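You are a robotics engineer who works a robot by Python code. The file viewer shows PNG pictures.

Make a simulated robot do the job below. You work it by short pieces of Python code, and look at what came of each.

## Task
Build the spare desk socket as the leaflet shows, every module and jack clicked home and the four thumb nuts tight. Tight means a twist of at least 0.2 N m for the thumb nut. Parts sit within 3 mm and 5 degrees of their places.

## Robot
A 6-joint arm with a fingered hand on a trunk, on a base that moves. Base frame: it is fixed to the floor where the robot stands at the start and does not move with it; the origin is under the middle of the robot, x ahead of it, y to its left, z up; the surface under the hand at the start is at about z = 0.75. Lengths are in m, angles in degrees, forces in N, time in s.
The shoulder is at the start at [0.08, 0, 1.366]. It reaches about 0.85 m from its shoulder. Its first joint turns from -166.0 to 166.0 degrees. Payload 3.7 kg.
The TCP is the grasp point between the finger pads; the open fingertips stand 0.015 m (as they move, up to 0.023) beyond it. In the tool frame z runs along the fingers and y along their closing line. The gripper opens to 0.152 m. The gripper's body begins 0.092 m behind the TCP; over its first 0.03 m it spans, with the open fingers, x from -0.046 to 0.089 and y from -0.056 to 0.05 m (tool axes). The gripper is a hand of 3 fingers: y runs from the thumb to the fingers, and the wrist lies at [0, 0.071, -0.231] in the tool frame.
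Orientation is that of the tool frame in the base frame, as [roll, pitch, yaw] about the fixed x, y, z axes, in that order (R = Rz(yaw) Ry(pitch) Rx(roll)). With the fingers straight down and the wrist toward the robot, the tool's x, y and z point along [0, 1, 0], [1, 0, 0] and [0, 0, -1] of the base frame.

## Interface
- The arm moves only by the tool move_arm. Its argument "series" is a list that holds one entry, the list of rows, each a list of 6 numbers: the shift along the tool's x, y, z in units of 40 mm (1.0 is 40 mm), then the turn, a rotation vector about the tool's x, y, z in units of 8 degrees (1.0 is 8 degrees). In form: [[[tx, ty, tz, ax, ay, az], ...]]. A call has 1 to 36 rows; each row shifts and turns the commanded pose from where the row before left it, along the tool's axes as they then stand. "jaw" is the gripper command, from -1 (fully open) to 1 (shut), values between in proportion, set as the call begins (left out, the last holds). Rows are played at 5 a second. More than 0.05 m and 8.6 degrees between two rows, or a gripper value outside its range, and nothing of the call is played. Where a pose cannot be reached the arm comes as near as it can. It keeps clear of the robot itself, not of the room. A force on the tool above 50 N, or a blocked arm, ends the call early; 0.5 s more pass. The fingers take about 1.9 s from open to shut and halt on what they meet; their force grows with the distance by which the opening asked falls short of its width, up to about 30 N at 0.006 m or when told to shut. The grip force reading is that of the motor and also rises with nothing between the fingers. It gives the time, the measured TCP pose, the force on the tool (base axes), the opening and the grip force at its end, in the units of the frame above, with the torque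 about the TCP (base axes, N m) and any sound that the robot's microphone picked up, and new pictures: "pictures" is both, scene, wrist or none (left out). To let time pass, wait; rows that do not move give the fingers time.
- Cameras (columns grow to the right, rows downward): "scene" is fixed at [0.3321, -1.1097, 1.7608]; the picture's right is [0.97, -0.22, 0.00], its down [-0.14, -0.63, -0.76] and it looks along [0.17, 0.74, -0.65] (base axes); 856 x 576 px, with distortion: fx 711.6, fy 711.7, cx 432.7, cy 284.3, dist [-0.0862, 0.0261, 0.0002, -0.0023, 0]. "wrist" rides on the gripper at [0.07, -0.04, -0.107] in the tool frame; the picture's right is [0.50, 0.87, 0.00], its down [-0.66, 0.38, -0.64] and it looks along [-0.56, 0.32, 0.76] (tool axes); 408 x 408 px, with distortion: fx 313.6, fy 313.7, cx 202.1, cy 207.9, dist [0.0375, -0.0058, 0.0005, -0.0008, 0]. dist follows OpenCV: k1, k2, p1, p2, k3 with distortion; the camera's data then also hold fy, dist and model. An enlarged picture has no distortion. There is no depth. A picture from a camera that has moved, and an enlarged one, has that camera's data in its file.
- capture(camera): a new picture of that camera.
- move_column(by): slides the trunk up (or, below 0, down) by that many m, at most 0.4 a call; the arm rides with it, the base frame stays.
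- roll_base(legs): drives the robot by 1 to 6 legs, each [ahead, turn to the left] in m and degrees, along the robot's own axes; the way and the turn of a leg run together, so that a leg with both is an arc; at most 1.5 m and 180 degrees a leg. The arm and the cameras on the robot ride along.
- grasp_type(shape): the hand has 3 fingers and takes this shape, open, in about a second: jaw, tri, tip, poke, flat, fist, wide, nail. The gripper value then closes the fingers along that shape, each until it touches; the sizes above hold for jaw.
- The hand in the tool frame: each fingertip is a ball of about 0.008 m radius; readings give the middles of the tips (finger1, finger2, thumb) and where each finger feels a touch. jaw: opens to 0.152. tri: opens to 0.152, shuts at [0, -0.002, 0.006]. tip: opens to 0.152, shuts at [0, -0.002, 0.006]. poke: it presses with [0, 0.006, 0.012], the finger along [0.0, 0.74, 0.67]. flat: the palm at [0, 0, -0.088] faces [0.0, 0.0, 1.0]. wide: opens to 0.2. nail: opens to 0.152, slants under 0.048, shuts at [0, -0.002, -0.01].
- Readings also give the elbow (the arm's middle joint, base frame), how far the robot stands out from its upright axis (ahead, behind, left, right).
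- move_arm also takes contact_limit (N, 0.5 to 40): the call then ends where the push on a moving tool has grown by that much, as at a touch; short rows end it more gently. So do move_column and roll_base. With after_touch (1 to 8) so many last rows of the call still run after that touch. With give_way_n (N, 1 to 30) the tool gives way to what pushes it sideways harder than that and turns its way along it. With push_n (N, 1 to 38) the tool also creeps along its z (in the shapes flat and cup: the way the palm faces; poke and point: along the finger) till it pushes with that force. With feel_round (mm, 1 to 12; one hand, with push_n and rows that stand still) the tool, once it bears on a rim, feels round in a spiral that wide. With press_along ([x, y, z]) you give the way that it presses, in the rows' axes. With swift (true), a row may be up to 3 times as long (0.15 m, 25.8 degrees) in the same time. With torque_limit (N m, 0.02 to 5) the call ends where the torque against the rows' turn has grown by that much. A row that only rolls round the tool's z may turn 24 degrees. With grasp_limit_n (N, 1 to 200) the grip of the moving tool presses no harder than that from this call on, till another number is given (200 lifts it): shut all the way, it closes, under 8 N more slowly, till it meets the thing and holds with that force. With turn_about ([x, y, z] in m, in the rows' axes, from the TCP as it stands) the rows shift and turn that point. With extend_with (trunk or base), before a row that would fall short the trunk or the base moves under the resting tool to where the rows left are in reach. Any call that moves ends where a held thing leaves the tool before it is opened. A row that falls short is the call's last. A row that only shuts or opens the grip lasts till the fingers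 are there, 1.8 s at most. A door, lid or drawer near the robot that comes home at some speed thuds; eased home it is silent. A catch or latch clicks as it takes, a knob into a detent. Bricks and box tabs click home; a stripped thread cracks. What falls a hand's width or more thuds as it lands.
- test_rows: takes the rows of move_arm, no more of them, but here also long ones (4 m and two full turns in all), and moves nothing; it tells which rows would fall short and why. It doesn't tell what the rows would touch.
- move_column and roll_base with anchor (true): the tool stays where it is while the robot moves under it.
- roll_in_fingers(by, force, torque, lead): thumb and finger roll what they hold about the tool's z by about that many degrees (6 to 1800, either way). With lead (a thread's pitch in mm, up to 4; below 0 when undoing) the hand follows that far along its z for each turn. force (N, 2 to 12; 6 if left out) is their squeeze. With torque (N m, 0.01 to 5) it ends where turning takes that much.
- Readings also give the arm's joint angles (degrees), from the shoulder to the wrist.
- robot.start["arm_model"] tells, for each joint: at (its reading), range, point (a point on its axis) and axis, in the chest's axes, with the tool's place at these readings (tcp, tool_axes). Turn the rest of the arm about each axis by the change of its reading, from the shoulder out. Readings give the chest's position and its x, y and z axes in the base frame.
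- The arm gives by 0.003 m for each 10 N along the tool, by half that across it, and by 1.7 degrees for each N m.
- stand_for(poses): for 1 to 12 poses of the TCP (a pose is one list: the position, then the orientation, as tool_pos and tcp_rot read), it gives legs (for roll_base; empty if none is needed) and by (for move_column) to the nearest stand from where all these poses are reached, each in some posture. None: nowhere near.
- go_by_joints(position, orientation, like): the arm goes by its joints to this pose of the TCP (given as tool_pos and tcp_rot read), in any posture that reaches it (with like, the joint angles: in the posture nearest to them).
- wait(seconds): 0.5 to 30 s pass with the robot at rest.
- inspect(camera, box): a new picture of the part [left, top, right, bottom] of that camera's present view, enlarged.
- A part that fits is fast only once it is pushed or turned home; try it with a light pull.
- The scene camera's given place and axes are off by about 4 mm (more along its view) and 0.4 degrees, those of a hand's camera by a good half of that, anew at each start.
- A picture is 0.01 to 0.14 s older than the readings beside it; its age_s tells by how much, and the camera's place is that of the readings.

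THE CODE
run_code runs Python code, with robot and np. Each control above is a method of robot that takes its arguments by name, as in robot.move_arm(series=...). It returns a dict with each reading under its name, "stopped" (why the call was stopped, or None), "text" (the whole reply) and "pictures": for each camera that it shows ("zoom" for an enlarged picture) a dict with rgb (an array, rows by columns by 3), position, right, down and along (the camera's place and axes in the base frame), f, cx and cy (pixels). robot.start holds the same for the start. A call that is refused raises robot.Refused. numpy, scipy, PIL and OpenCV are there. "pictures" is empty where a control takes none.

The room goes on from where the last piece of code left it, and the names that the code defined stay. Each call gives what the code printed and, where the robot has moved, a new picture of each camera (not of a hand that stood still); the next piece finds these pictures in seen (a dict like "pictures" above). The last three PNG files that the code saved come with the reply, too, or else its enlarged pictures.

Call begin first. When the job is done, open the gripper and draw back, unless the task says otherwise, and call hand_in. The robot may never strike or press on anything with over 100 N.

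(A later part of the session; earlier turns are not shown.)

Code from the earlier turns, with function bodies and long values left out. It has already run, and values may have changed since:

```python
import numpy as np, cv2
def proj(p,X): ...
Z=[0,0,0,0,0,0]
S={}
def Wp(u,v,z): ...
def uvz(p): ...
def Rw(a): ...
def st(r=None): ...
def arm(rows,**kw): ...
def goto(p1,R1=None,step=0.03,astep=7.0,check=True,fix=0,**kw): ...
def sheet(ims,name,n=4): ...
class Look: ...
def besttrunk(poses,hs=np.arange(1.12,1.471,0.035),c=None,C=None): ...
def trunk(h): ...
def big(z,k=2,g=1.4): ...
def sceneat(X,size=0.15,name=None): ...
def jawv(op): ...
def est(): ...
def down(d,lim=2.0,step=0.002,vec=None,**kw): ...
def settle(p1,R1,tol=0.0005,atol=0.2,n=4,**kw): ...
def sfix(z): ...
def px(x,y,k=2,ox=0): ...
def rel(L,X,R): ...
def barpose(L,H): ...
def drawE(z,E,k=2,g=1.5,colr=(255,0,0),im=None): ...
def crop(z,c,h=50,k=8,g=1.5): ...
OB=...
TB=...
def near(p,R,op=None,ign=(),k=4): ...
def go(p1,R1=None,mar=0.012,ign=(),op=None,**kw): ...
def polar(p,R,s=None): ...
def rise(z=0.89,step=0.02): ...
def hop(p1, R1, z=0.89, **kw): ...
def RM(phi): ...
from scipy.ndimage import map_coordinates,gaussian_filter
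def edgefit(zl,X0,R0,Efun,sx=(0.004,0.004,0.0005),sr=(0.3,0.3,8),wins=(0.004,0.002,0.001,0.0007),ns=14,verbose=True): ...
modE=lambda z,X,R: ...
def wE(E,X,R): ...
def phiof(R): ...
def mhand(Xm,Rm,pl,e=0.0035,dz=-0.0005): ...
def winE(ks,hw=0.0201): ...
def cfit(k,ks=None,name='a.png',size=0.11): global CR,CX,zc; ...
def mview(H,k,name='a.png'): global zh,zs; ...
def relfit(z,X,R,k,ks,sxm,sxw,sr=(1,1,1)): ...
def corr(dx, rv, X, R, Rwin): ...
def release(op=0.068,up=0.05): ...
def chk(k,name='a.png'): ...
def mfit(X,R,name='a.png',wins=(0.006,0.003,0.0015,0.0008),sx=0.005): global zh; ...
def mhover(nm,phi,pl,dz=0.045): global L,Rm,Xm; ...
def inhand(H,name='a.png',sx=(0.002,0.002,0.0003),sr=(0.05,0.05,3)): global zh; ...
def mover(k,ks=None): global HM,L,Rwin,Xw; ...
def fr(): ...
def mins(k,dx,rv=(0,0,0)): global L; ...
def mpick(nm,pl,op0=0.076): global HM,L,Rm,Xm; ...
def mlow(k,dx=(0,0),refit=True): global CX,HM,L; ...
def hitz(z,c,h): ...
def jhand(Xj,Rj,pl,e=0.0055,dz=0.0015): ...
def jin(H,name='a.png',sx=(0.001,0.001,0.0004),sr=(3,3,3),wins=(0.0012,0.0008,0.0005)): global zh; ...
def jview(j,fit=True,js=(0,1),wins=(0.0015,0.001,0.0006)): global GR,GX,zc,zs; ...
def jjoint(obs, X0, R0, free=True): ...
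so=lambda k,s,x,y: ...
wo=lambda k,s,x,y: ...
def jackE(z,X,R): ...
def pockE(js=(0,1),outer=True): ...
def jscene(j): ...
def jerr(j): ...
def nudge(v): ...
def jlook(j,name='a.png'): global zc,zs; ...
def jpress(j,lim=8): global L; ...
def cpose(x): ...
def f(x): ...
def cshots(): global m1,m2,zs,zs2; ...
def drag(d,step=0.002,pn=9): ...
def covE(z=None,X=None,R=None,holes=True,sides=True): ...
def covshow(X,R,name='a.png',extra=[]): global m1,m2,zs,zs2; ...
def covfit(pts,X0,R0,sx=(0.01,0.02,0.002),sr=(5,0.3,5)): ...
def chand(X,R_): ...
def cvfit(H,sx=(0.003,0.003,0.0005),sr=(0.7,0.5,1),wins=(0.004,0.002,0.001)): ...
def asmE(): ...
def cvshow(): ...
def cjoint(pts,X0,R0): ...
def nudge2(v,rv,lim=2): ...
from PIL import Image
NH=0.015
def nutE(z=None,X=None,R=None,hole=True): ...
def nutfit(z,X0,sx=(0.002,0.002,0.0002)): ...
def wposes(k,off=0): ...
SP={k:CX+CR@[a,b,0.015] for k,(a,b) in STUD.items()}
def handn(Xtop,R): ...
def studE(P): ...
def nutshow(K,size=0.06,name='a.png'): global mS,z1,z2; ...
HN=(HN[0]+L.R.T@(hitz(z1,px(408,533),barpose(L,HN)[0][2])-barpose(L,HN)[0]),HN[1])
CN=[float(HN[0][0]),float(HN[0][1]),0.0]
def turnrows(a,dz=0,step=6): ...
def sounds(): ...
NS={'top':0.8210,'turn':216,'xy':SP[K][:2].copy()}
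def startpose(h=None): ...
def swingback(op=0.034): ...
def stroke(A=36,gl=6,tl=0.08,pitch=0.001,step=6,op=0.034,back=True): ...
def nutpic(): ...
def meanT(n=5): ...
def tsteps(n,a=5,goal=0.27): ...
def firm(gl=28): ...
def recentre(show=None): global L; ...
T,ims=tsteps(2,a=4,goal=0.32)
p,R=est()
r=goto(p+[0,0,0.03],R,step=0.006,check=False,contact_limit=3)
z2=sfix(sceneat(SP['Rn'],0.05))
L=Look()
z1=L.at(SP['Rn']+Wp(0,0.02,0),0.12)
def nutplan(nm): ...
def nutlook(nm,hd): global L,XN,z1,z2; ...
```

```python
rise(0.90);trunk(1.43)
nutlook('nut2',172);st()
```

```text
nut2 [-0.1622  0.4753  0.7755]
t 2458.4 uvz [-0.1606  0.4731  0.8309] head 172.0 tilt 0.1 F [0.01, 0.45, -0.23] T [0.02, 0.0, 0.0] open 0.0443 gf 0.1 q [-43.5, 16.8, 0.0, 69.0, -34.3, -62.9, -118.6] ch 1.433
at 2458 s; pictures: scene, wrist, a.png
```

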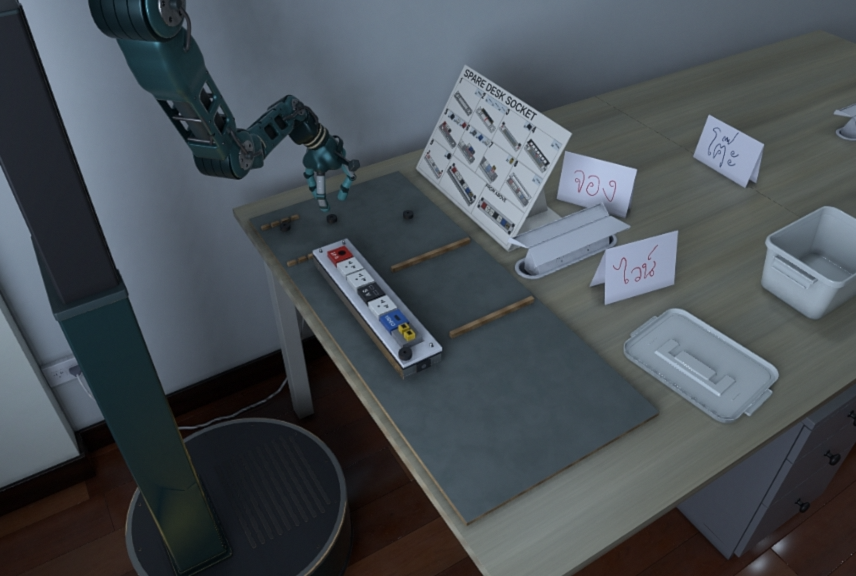

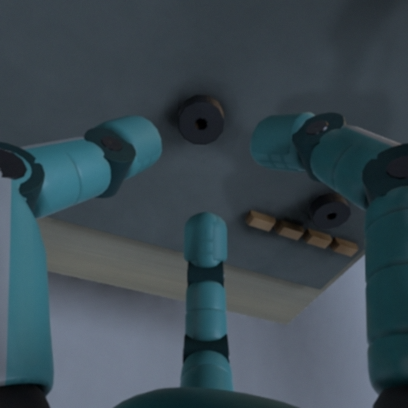

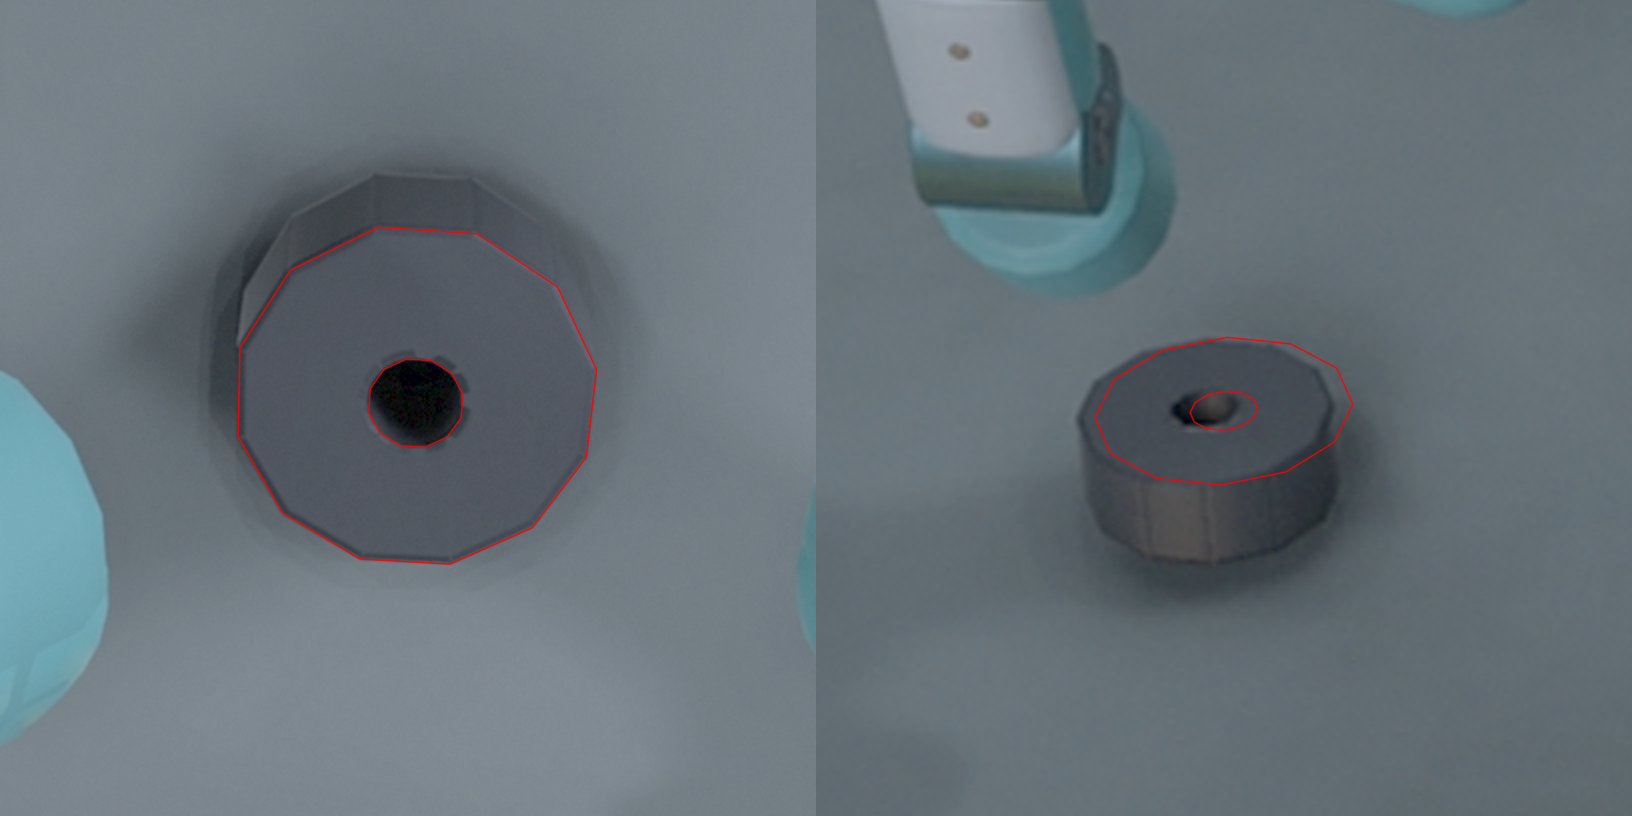

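```python
def nutpick(nm,hd,op=0.040,dz=0.0025):
    global L,HN,CN
    R=Rw(hd);pg=XN+[0,0,dz]-R@np.array([0.0006,-0.0008,0]);arm([Z]*2,jaw=jawv(op))
    print(near(pg,R,op,(nm,'table'),2))
    go(pg+[0,0,0.022],R,ign=(nm,),mar=0.005);settle(pg+[0,0,0.02],R,tol=0.0008,n=3)
    r=down(0.02,lim=2,step=0.004);assert not r['stopped'];L=settle(pg,R,tol=0.0008,n=3,contact_limit=2)
    for o in(0.032,0.028,0.024):arm([Z]*3,jaw=jawv(o),grasp_limit_n=5)
    arm([Z]*3,jaw=jawv(0.016),grasp_limit_n=7);print(fr());assert all(fr()[1])
    L=Look();X0=np.r_[(L.p+L.R@np.array(CN))[:2],0.7755];z=L.at(X0,0.06);X,Rn_=nutfit(z,X0);HN=rel(L,X,Rn_);print('in hand',HN[0].round(4));i1=drawE(z,wE(nutE(),X,Rn_),2,1.8)
    p,R=est();goto(p+[0,0,0.016],R,step=0.004,check=False);del OB[nm];go(p+[0,0,0.06],R);print(fr())
    L=Look();X,Rn_=barpose(L,HN);z=L.at(X,0.06);sheet([i1,drawE(z,wE(nutE(),X,Rn_),2,1.8)],'b.png',2)
trunk(1.402);nutpick('nut2',172)
K='Lf';Rk=Rw(143);pt=handn(SP[K]+[0,0,NH+0.028],Rk)
rise(0.88);hop(pt,Rk,z=0.88);trunk(1.468);go(pt,Rk);L=settle(pt,Rk);st();nutshow(K,0.08)
```

```text
[('mat', 2.2), ('rack1', 41.1)]
settle 2 err uvz mm [-1.5  0.2  0. ] rot [-0.16  0.22  0.01]
settle 2 err uvz mm [0.2 0.1 0.8] rot [-0.14  0.22 -0.  ]
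([18.3, 18.3, 18.7], [True, True, True], 6.4)
in hand [-0.0007 -0.0006  0.0017]
([18.3, 18.3, 18.7], [True, True, True], 7.0)
settle 3 err uvz mm [0.  0.7 0.9] rot [ 0.1   0.04 -0.21]
t 2485.6 uvz [-0.0164  0.4369  0.8547] head 143.1 tilt 0.1 F [-0.25, -0.23, 0.12] T [0.0, 0.01, 0.0] open 0.0218 gf 7.3 q [-31.1, 1.4, 0.0, 87.7, -38.0, -75.5, -106.7] ch 1.464 
   | touch: [[0.011, 0.0047, 0.0065], [-0.0109, 0.0054, 0.006], [-0.0004, -0.0125, 0.0059]]
nut bottom vs stud tip [-0.  -0.7 27.1]
at 2486 s; pictures: scene, wrist, b.png, a.png
```

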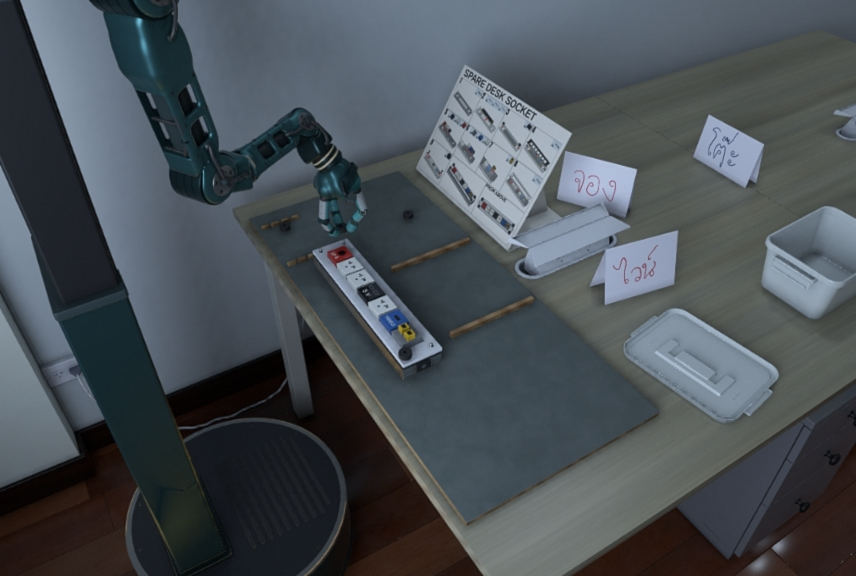

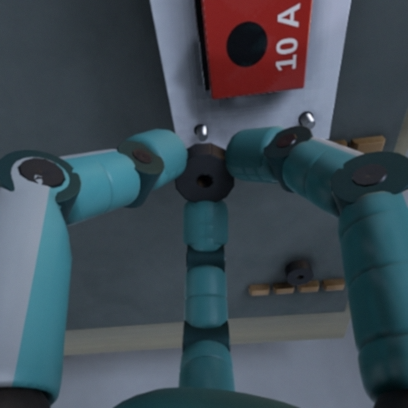

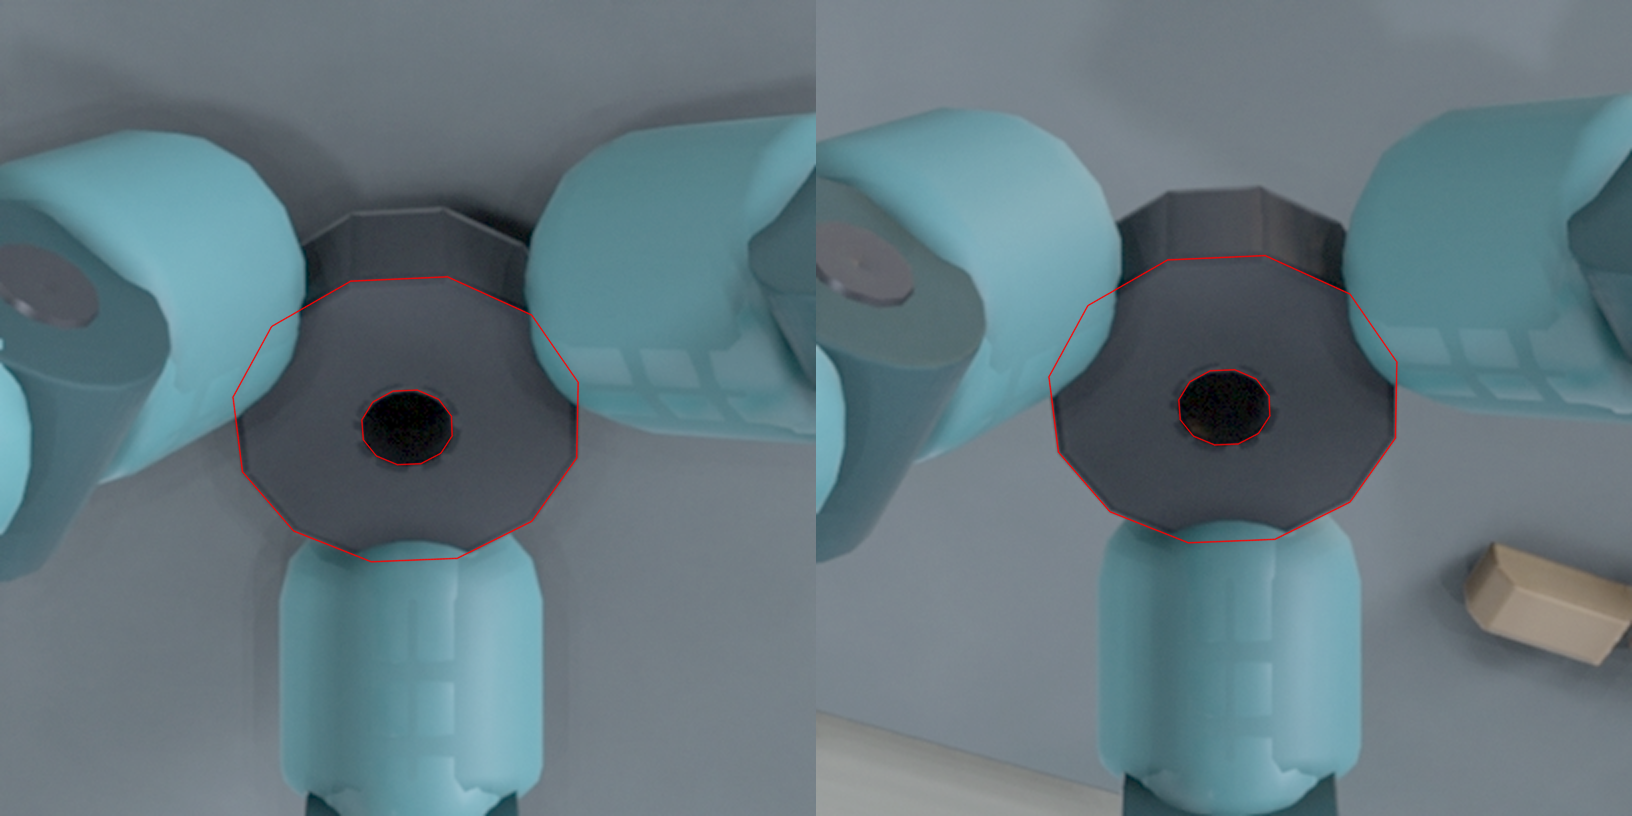

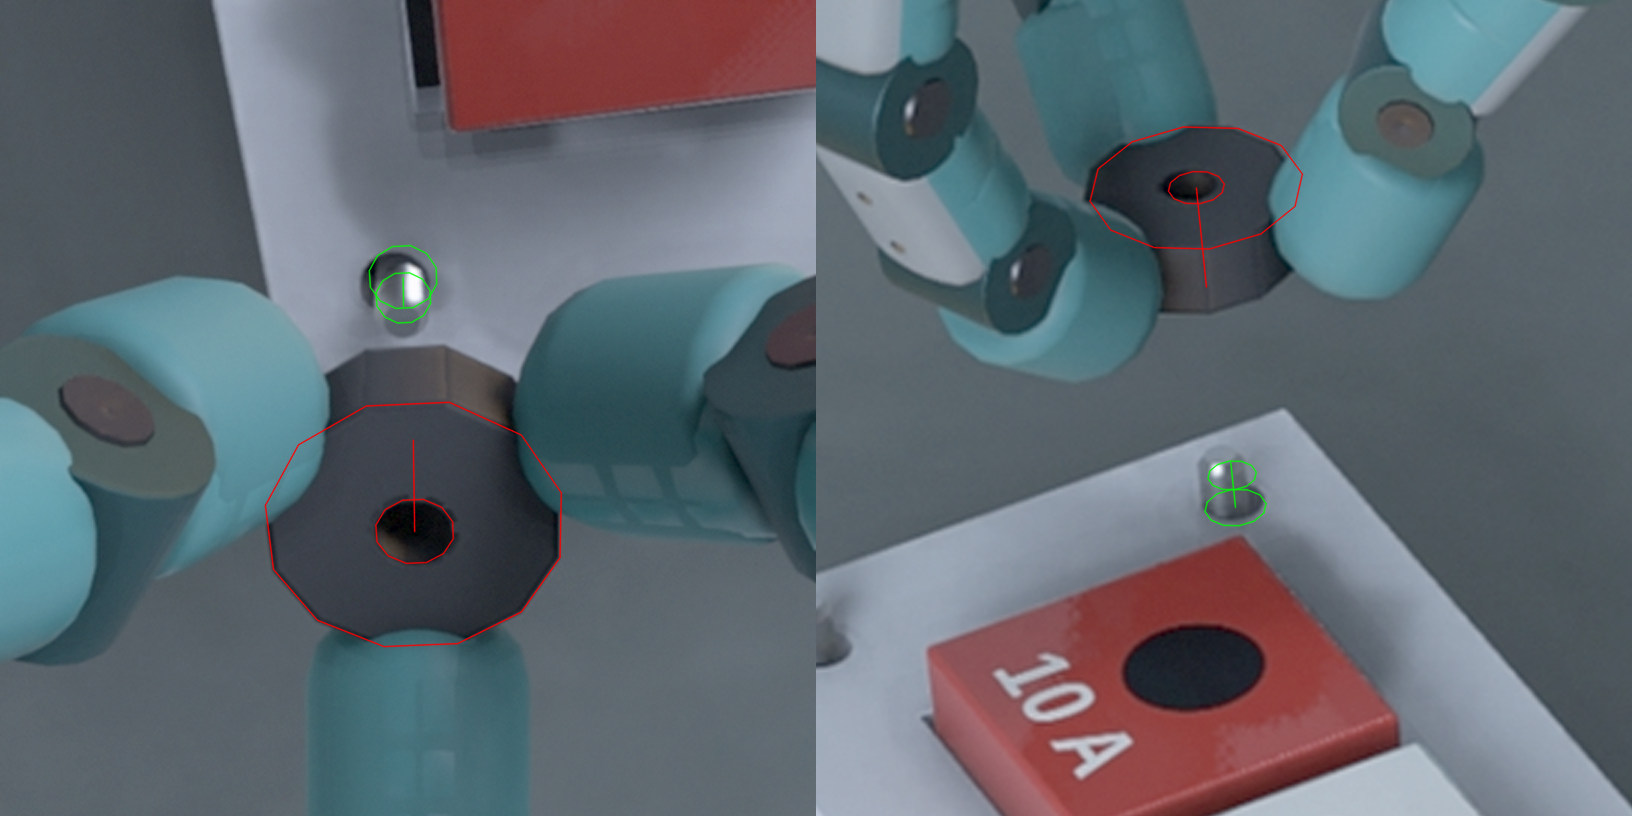

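```python
def nutset(K,Rk):
    global L,CN
    pt=handn(SP[K]+[0,0,NH+0.003],Rk)
    goto(pt,Rk,step=0.008,check=False,contact_limit=2);L=settle(pt,Rk,tol=0.0005,n=5,contact_limit=2)
    r=down(0.009,lim=1.5,step=0.001);print(sounds());st();L=Look();print(S['mean force']);nutshow(K,0.07)
    CN=[float(HN[0][0]),float(HN[0][1]),0.0]
d=hitz(z1,px(403,319),0.8107)-SP[K];print(np.round(uvz(d)*1000,1));SP[K]=SP[K]+d*0.85
nutset(K,Rk)
```

```text
[-1.5  0.2  0. ]
settle 4 err uvz mm [-1.2  0.3 -0.4] rot [0.07 0.08 0.34]
[]
t 2495.1 uvz [-0.0164  0.4368  0.8268] head 142.6 tilt 0.1 F [-0.8, 0.8, 0.6] T [-0.03, -0.01, -0.03] open 0.0213 gf 6.8 q [-31.3, 2.6, 0.0, 80.1, -39.4, -70.9, -101.8] ch 1.464 STOP:stopped in row 7: the force on the tool changed by as much as was asked; the commanded pose now lies on the row's line, as far along as the tool got
   | touch: [[0.0104, 0.0048, 0.005], [-0.0112, 0.0049, 0.0056], [0.0001, -0.0117, 0.0061]]
   | stopped in row 7: the force on the tool changed by as much as was asked; the commanded pose now lies on the row's line, as far along as the tool got
[0.32, -0.06, 0.78]
nut bottom vs stud tip [ 0.8 -0.6 -1.3]
at 2496 s; pictures: scene, wrist, a.png
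```

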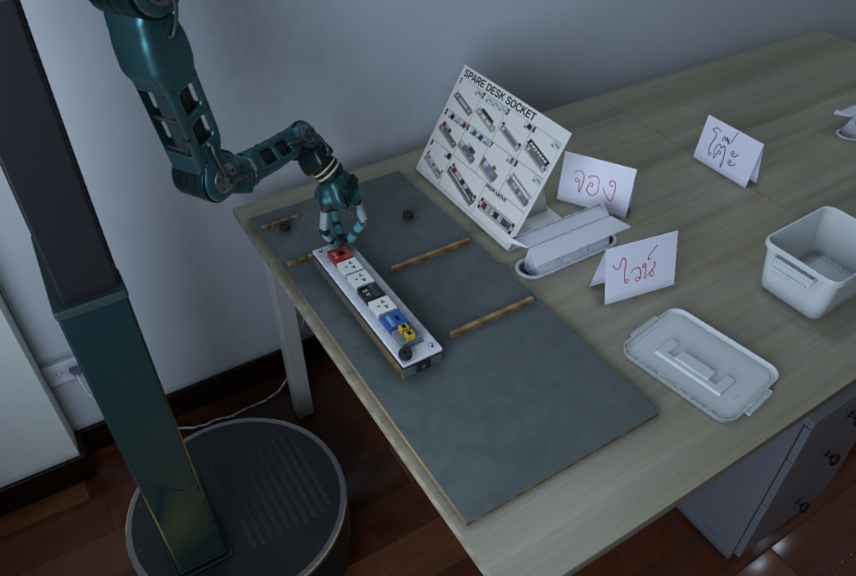

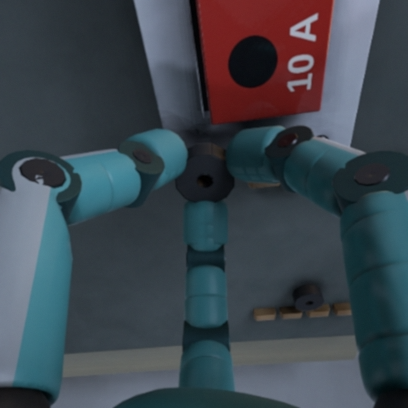

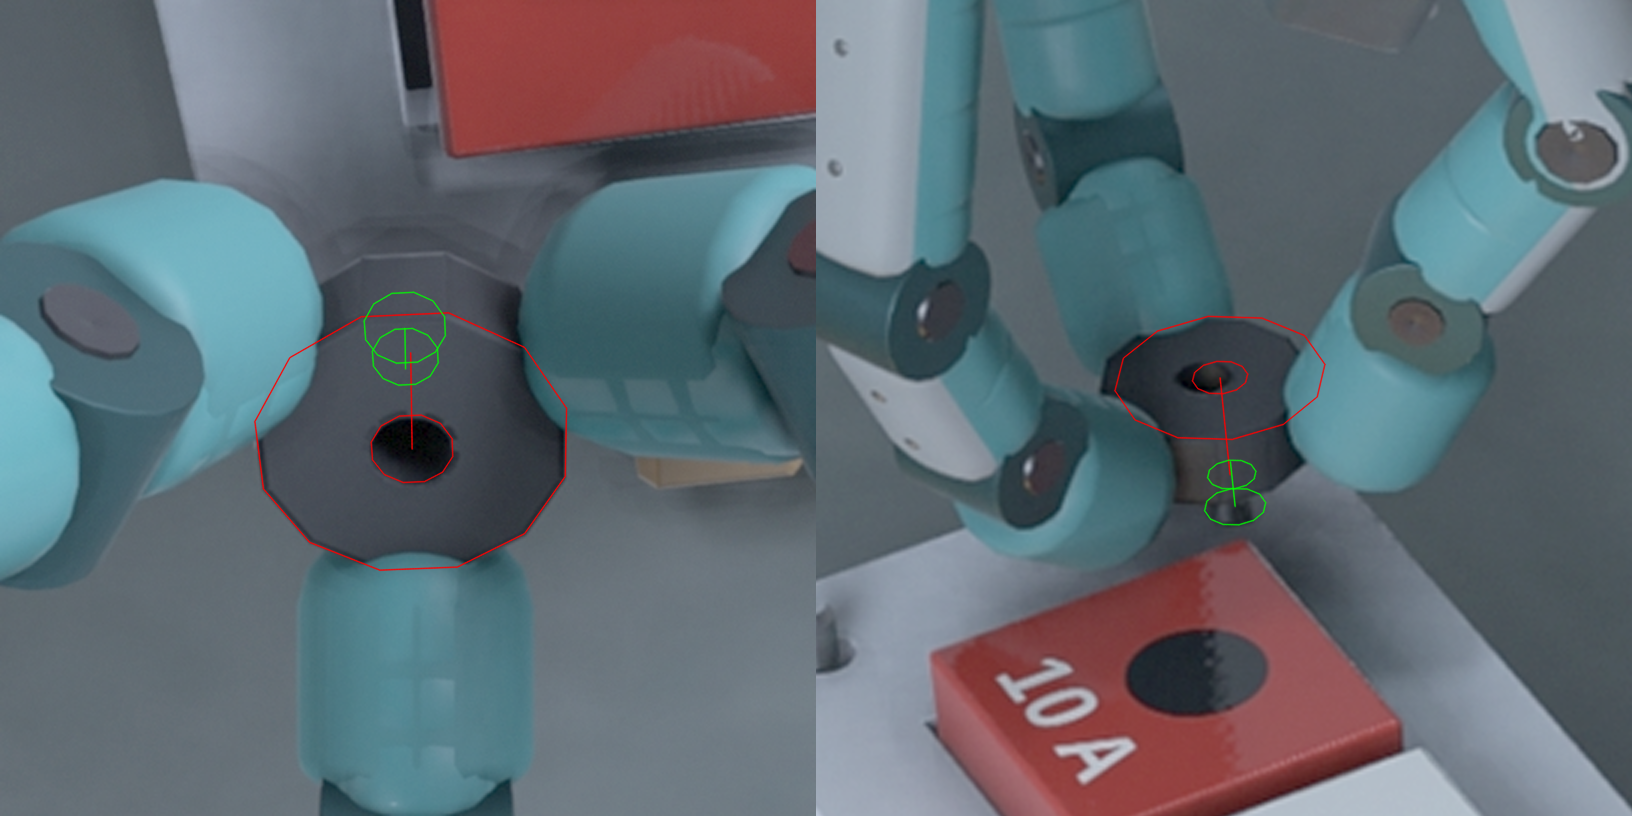

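```python
nudge(Wp(-0.0007,0.0007,0));L=Look();print(S['mean force'],np.round(uvz(barpose(L,HN)[0]-[0,0,NH]-SP[K])*1000,1))
r=down(0.004,lim=2.5,step=0.001);print(sounds());st();L=Look();print(uvz(np.array(S['mean force'])));nutshow(K,0.07)
```

```text
[-0.27, -0.27, 0.44] [ 0.8 -0.5 -1.3]
[]
t 2498.0 uvz [-0.0169  0.4369  0.8265] head 142.6 tilt 0.1 F [-0.3, -1.2, 0.8] T [0.02, 0.0, -0.01] open 0.0222 gf 7.2 q [-31.4, 2.6, 0.0, 79.9, -39.4, -70.9, -101.7] ch 1.464 STOP:stopped in row 3: the force on the tool changed by as much as was asked; the commanded pose now lies on the row's line, as far along as the tool got
   | touch: [[0.0116, 0.0063, 0.0049], [-0.0107, 0.0052, 0.006], [0.0003, -0.0122, 0.0063]]
   | stopped in row 3: the force on the tool changed by as much as was asked; the commanded pose now lies on the row's line, as far along as the tool got
[ 0.04882837 -0.16497209  0.8       ]
nut bottom vs stud tip [ 0.1 -0.7 -1.4]
at 2499 s; pictures: scene, wrist, a.png
```

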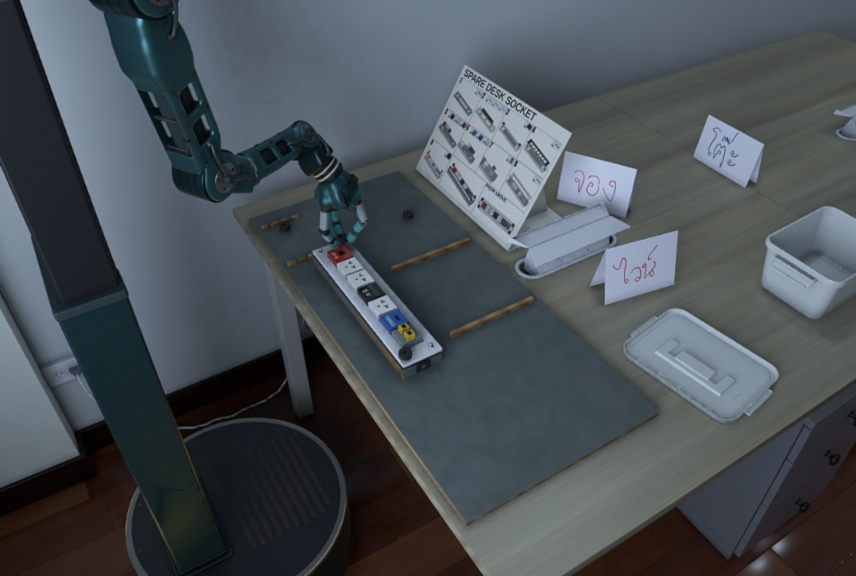

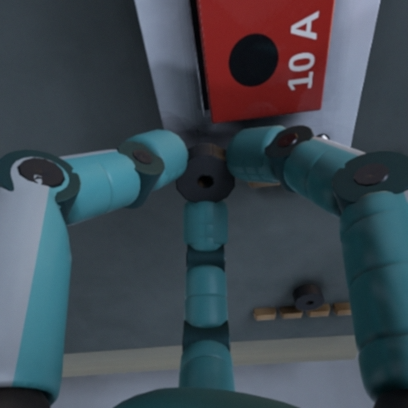

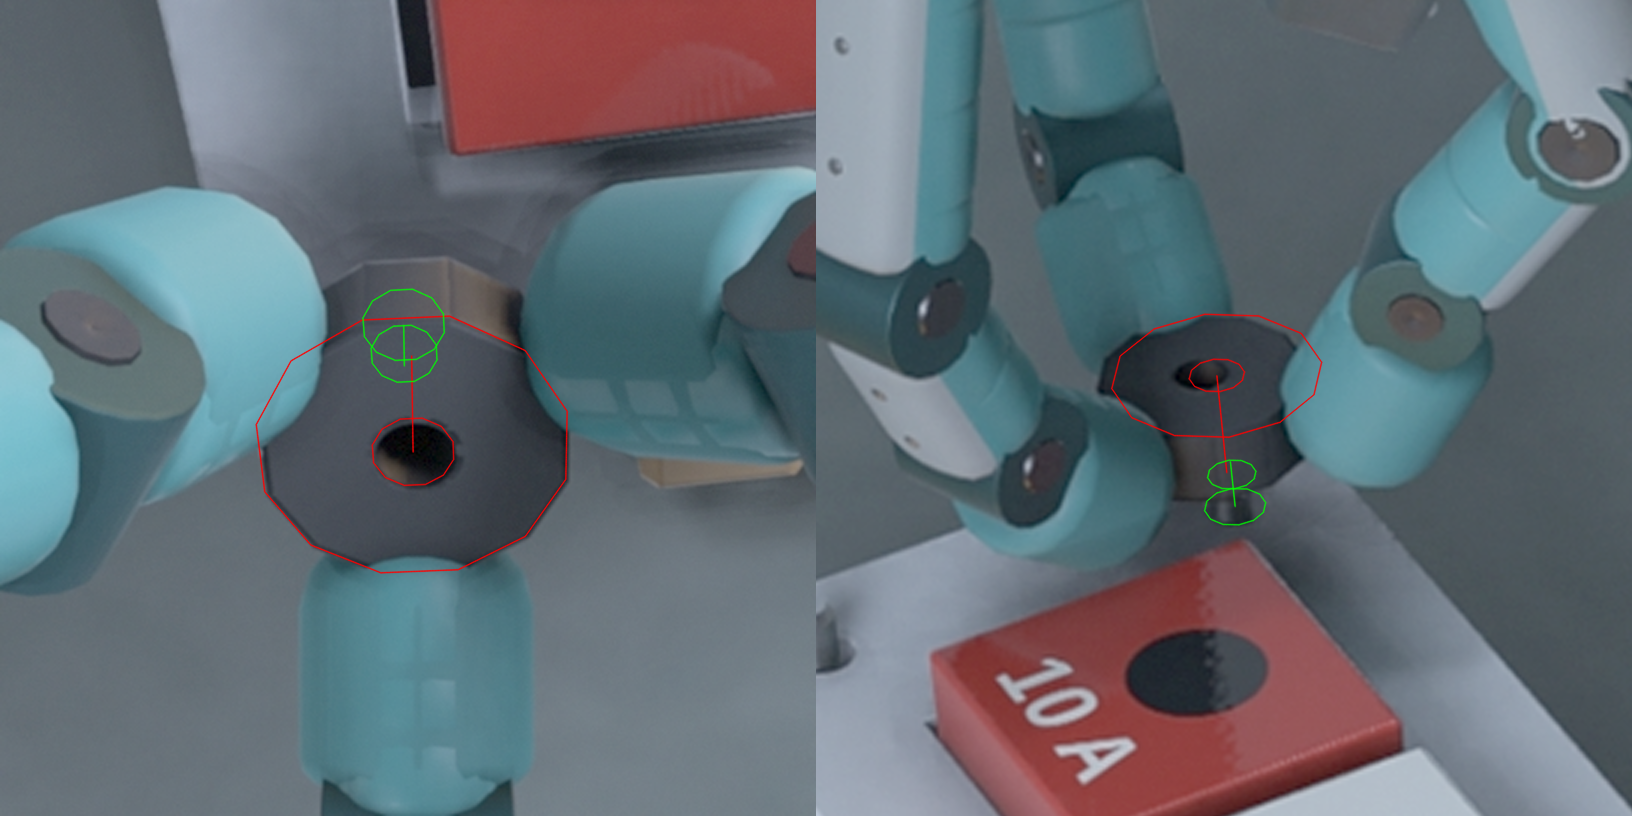

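```python
print('scene right in uv',uvz(z2['right']),'wrist right',uvz(z1['right']))
c=hitz(z1,px(456,154),0.8147);print('corner',np.round(uvz(c),4),'corner-stud',np.round(uvz(c-SP[K])*1000,1),'nominal 20.7,-6.7')
p,R=est();goto(p+[0,0,0.025],R,step=0.005,check=False);L=Look();nutshow(K,0.08)
```

```text
scene right in uv [ 0.52119921  0.85342768 -0.00354772] wrist right [-0.12484034 -0.99216141  0.0055335 ]
corner [0.0034 0.4318 0.8147] corner-stud [21.  -6.7  4. ] nominal 20.7,-6.7
nut bottom vs stud tip [-0.6 -0.7 22.2]
at 2501 s; pictures: scene, wrist, a.png
```

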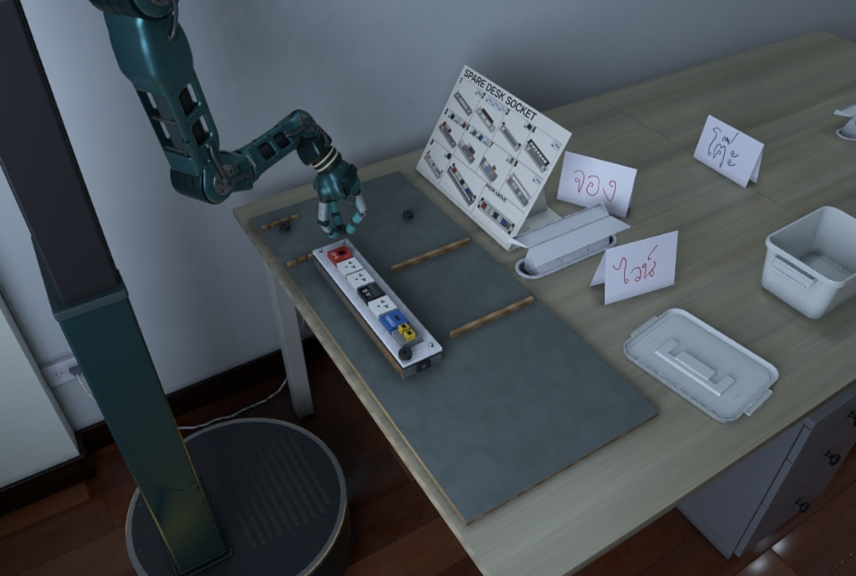

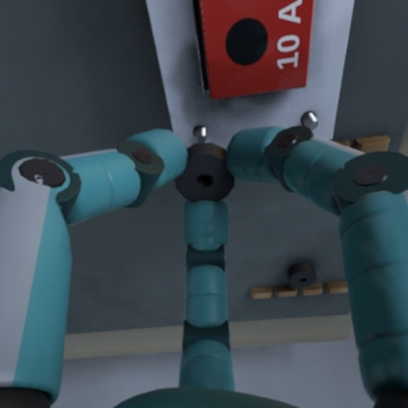

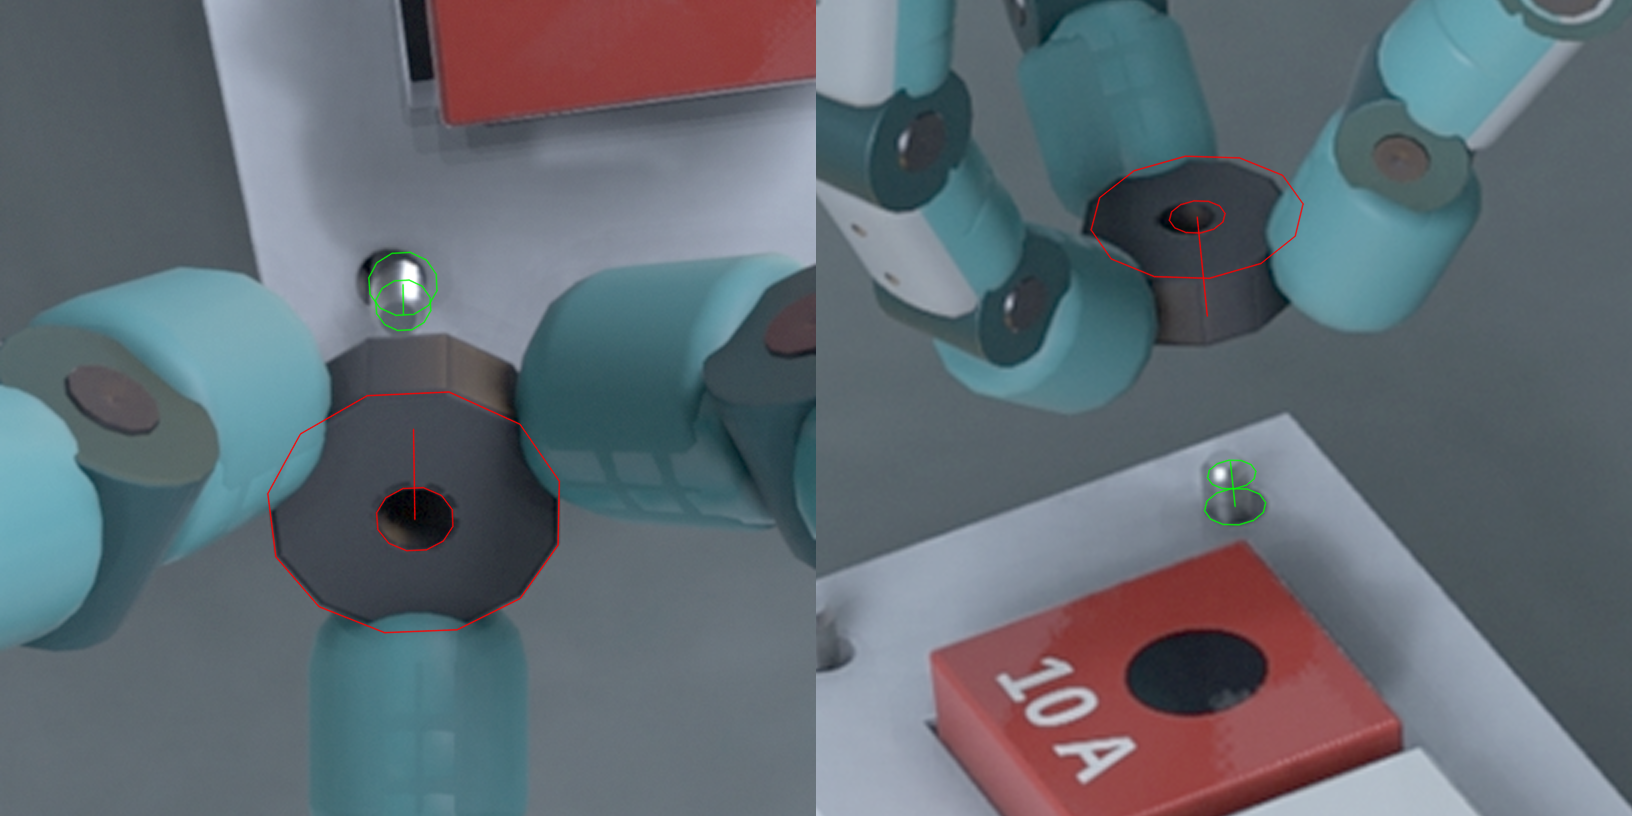

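```python
c=hitz(z1,px(448,125),0.8147);s_=hitz(z1,px(402,316),0.8107);print('corner',np.round(uvz(c),4),'stud',np.round(uvz(s_),4),'corner-stud',np.round(uvz(c-s_)*1000,1))
za=L.at(SP[K],0.03);zb=sfix(sceneat(SP[K],0.03))
sheet([big(za,2,1.2),crop(zb,proj(zb,SP[K]),51,8,1.2)[0]],'a.png',2)
```

```text
corner [0.0034 0.4316 0.8147] stud [-0.0178  0.4386  0.8107] corner-stud [21.2 -7.   4. ]
at 2501 s; pictures: a.png
```

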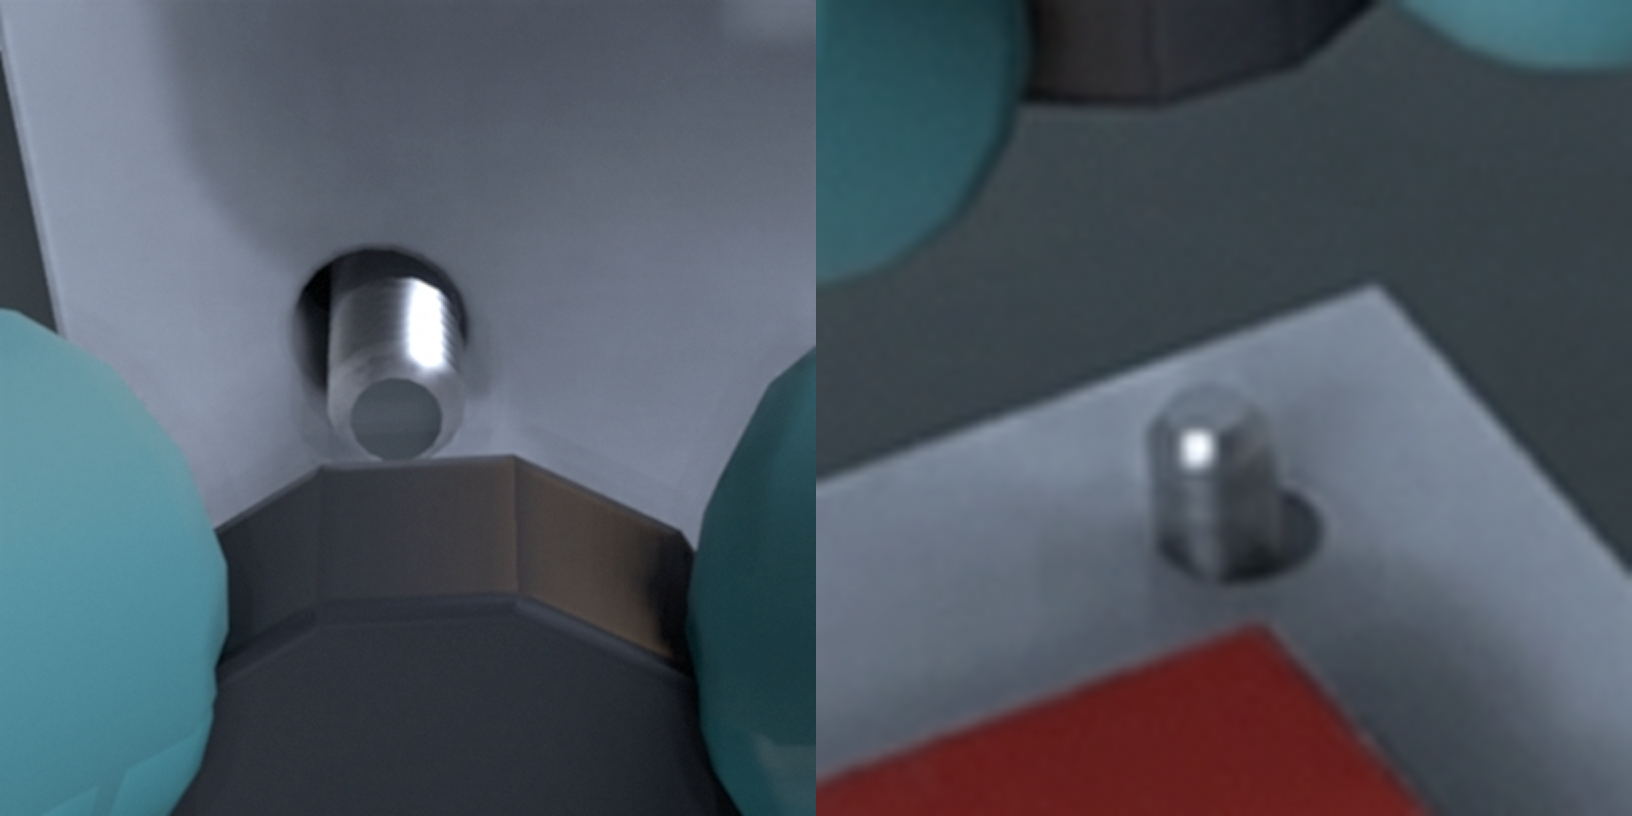

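```python
s_=hitz(za,px(396,419),0.8107);print(np.round(uvz(s_),4));SP[K]=s_.copy()
pt=handn(SP[K]+Wp(0,0.0004,NH+0.002),Rk)
goto(pt,Rk,step=0.008,check=False,contact_limit=2);L=settle(pt,Rk,tol=0.0005,n=5,contact_limit=2);nutshow(K,0.07)
```

```text
[-0.0181  0.4391  0.8107]
settle 1 err uvz mm [-0.3  0.3  0. ] rot [ 0.12  0.08 -0.11]
nut bottom vs stud tip [0.3 0.  2. ]
at 2504 s; pictures: scene, wrist, a.png
```

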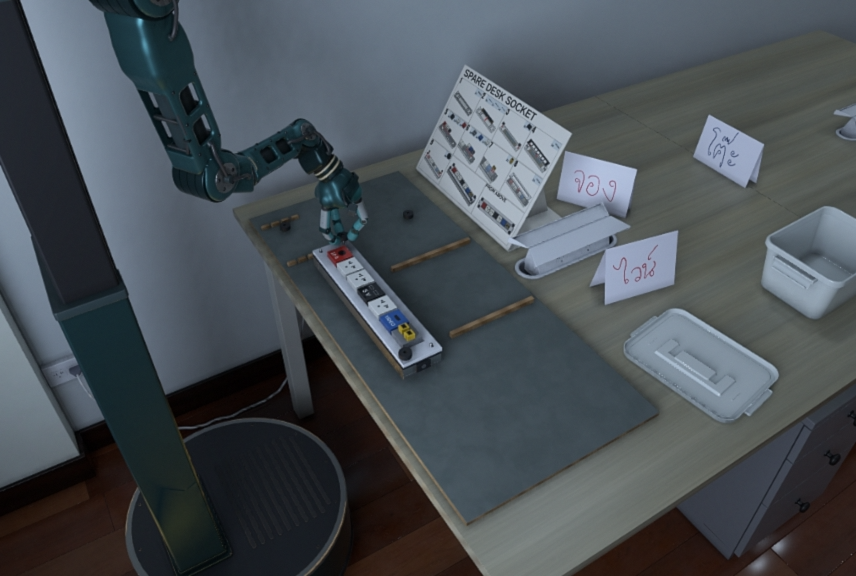

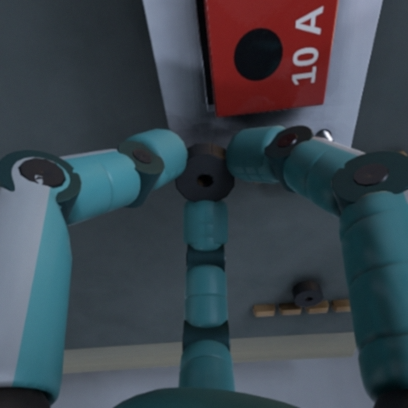

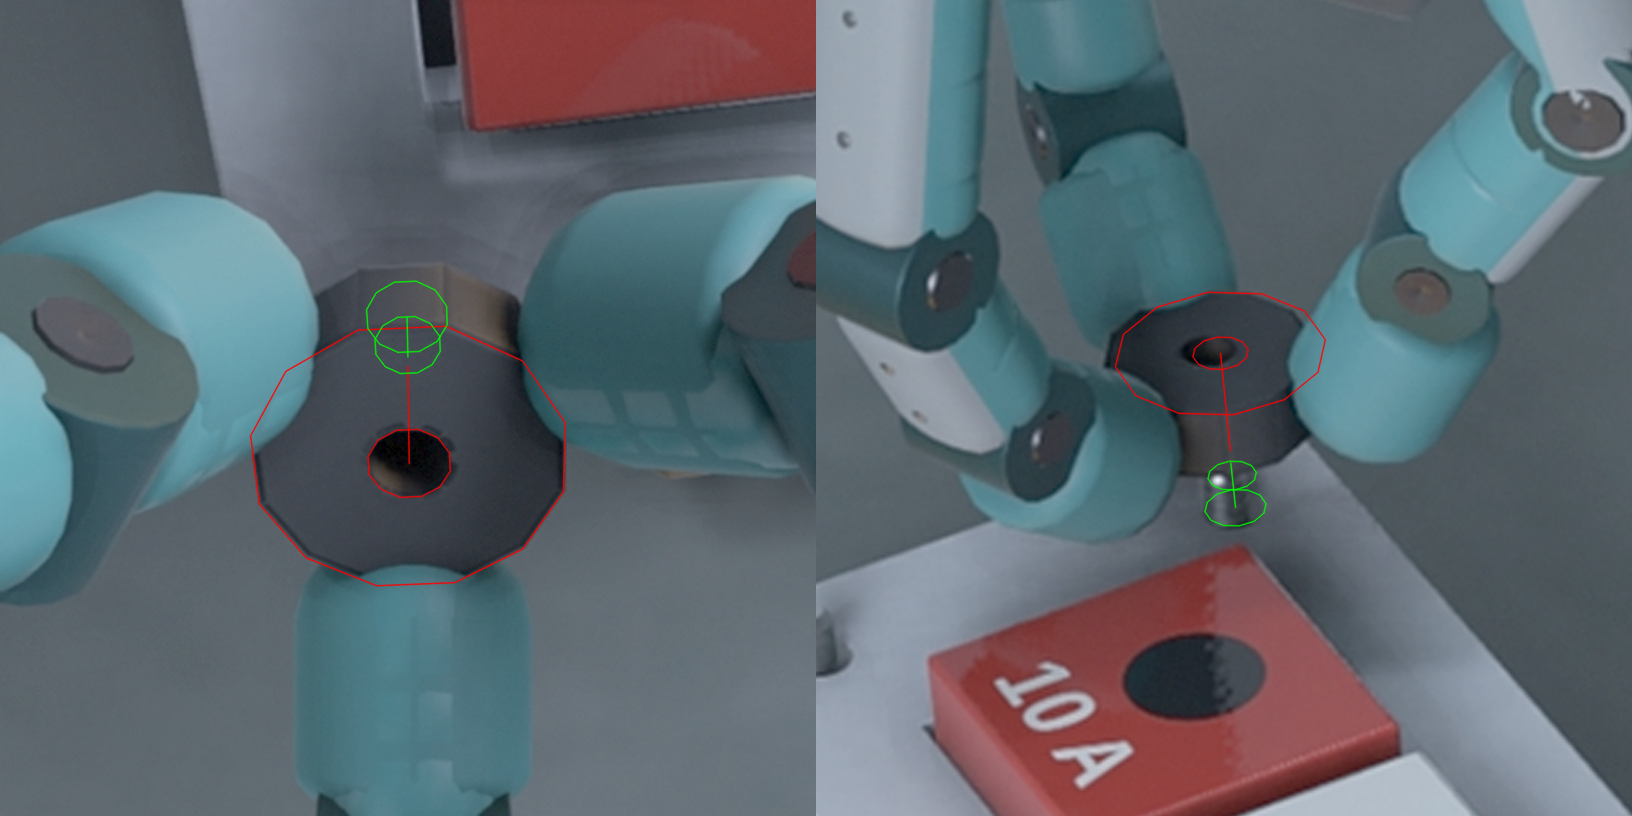

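```python
r=down(0.008,lim=2,step=0.001);print(sounds());st();L=Look();print(uvz(np.array(S['mean force'])));nutshow(K,0.07)
```

```text
[]
t 2506.0 uvz [-0.0176  0.4383  0.8238] head 143.0 tilt 0.3 F [0.7, -0.1, -2.3] T [-0.04, 0.0, -0.02] open 0.0213 gf 7.3 q [-31.3, 3.0, 0.0, 79.0, -39.5, -70.1, -101.8] ch 1.464 STOP:stopped in row 8: the force on the tool changed by as much as was asked; the commanded pose now lies on the row's line, as far along as the tool got
   | touch: [[0.0109, 0.0052, 0.0056], [-0.0101, 0.0051, 0.0055], [-0.0005, -0.0123, 0.0065]]
   | stopped in row 8: the force on the tool changed by as much as was asked; the commanded pose now lies on the row's line, as far along as the tool got
[ 0.73639484 -0.04269232 -2.13      ]
nut bottom vs stud tip [-0.1  0.4 -4. ]
at 2507 s; pictures: scene, wrist, a.png
```

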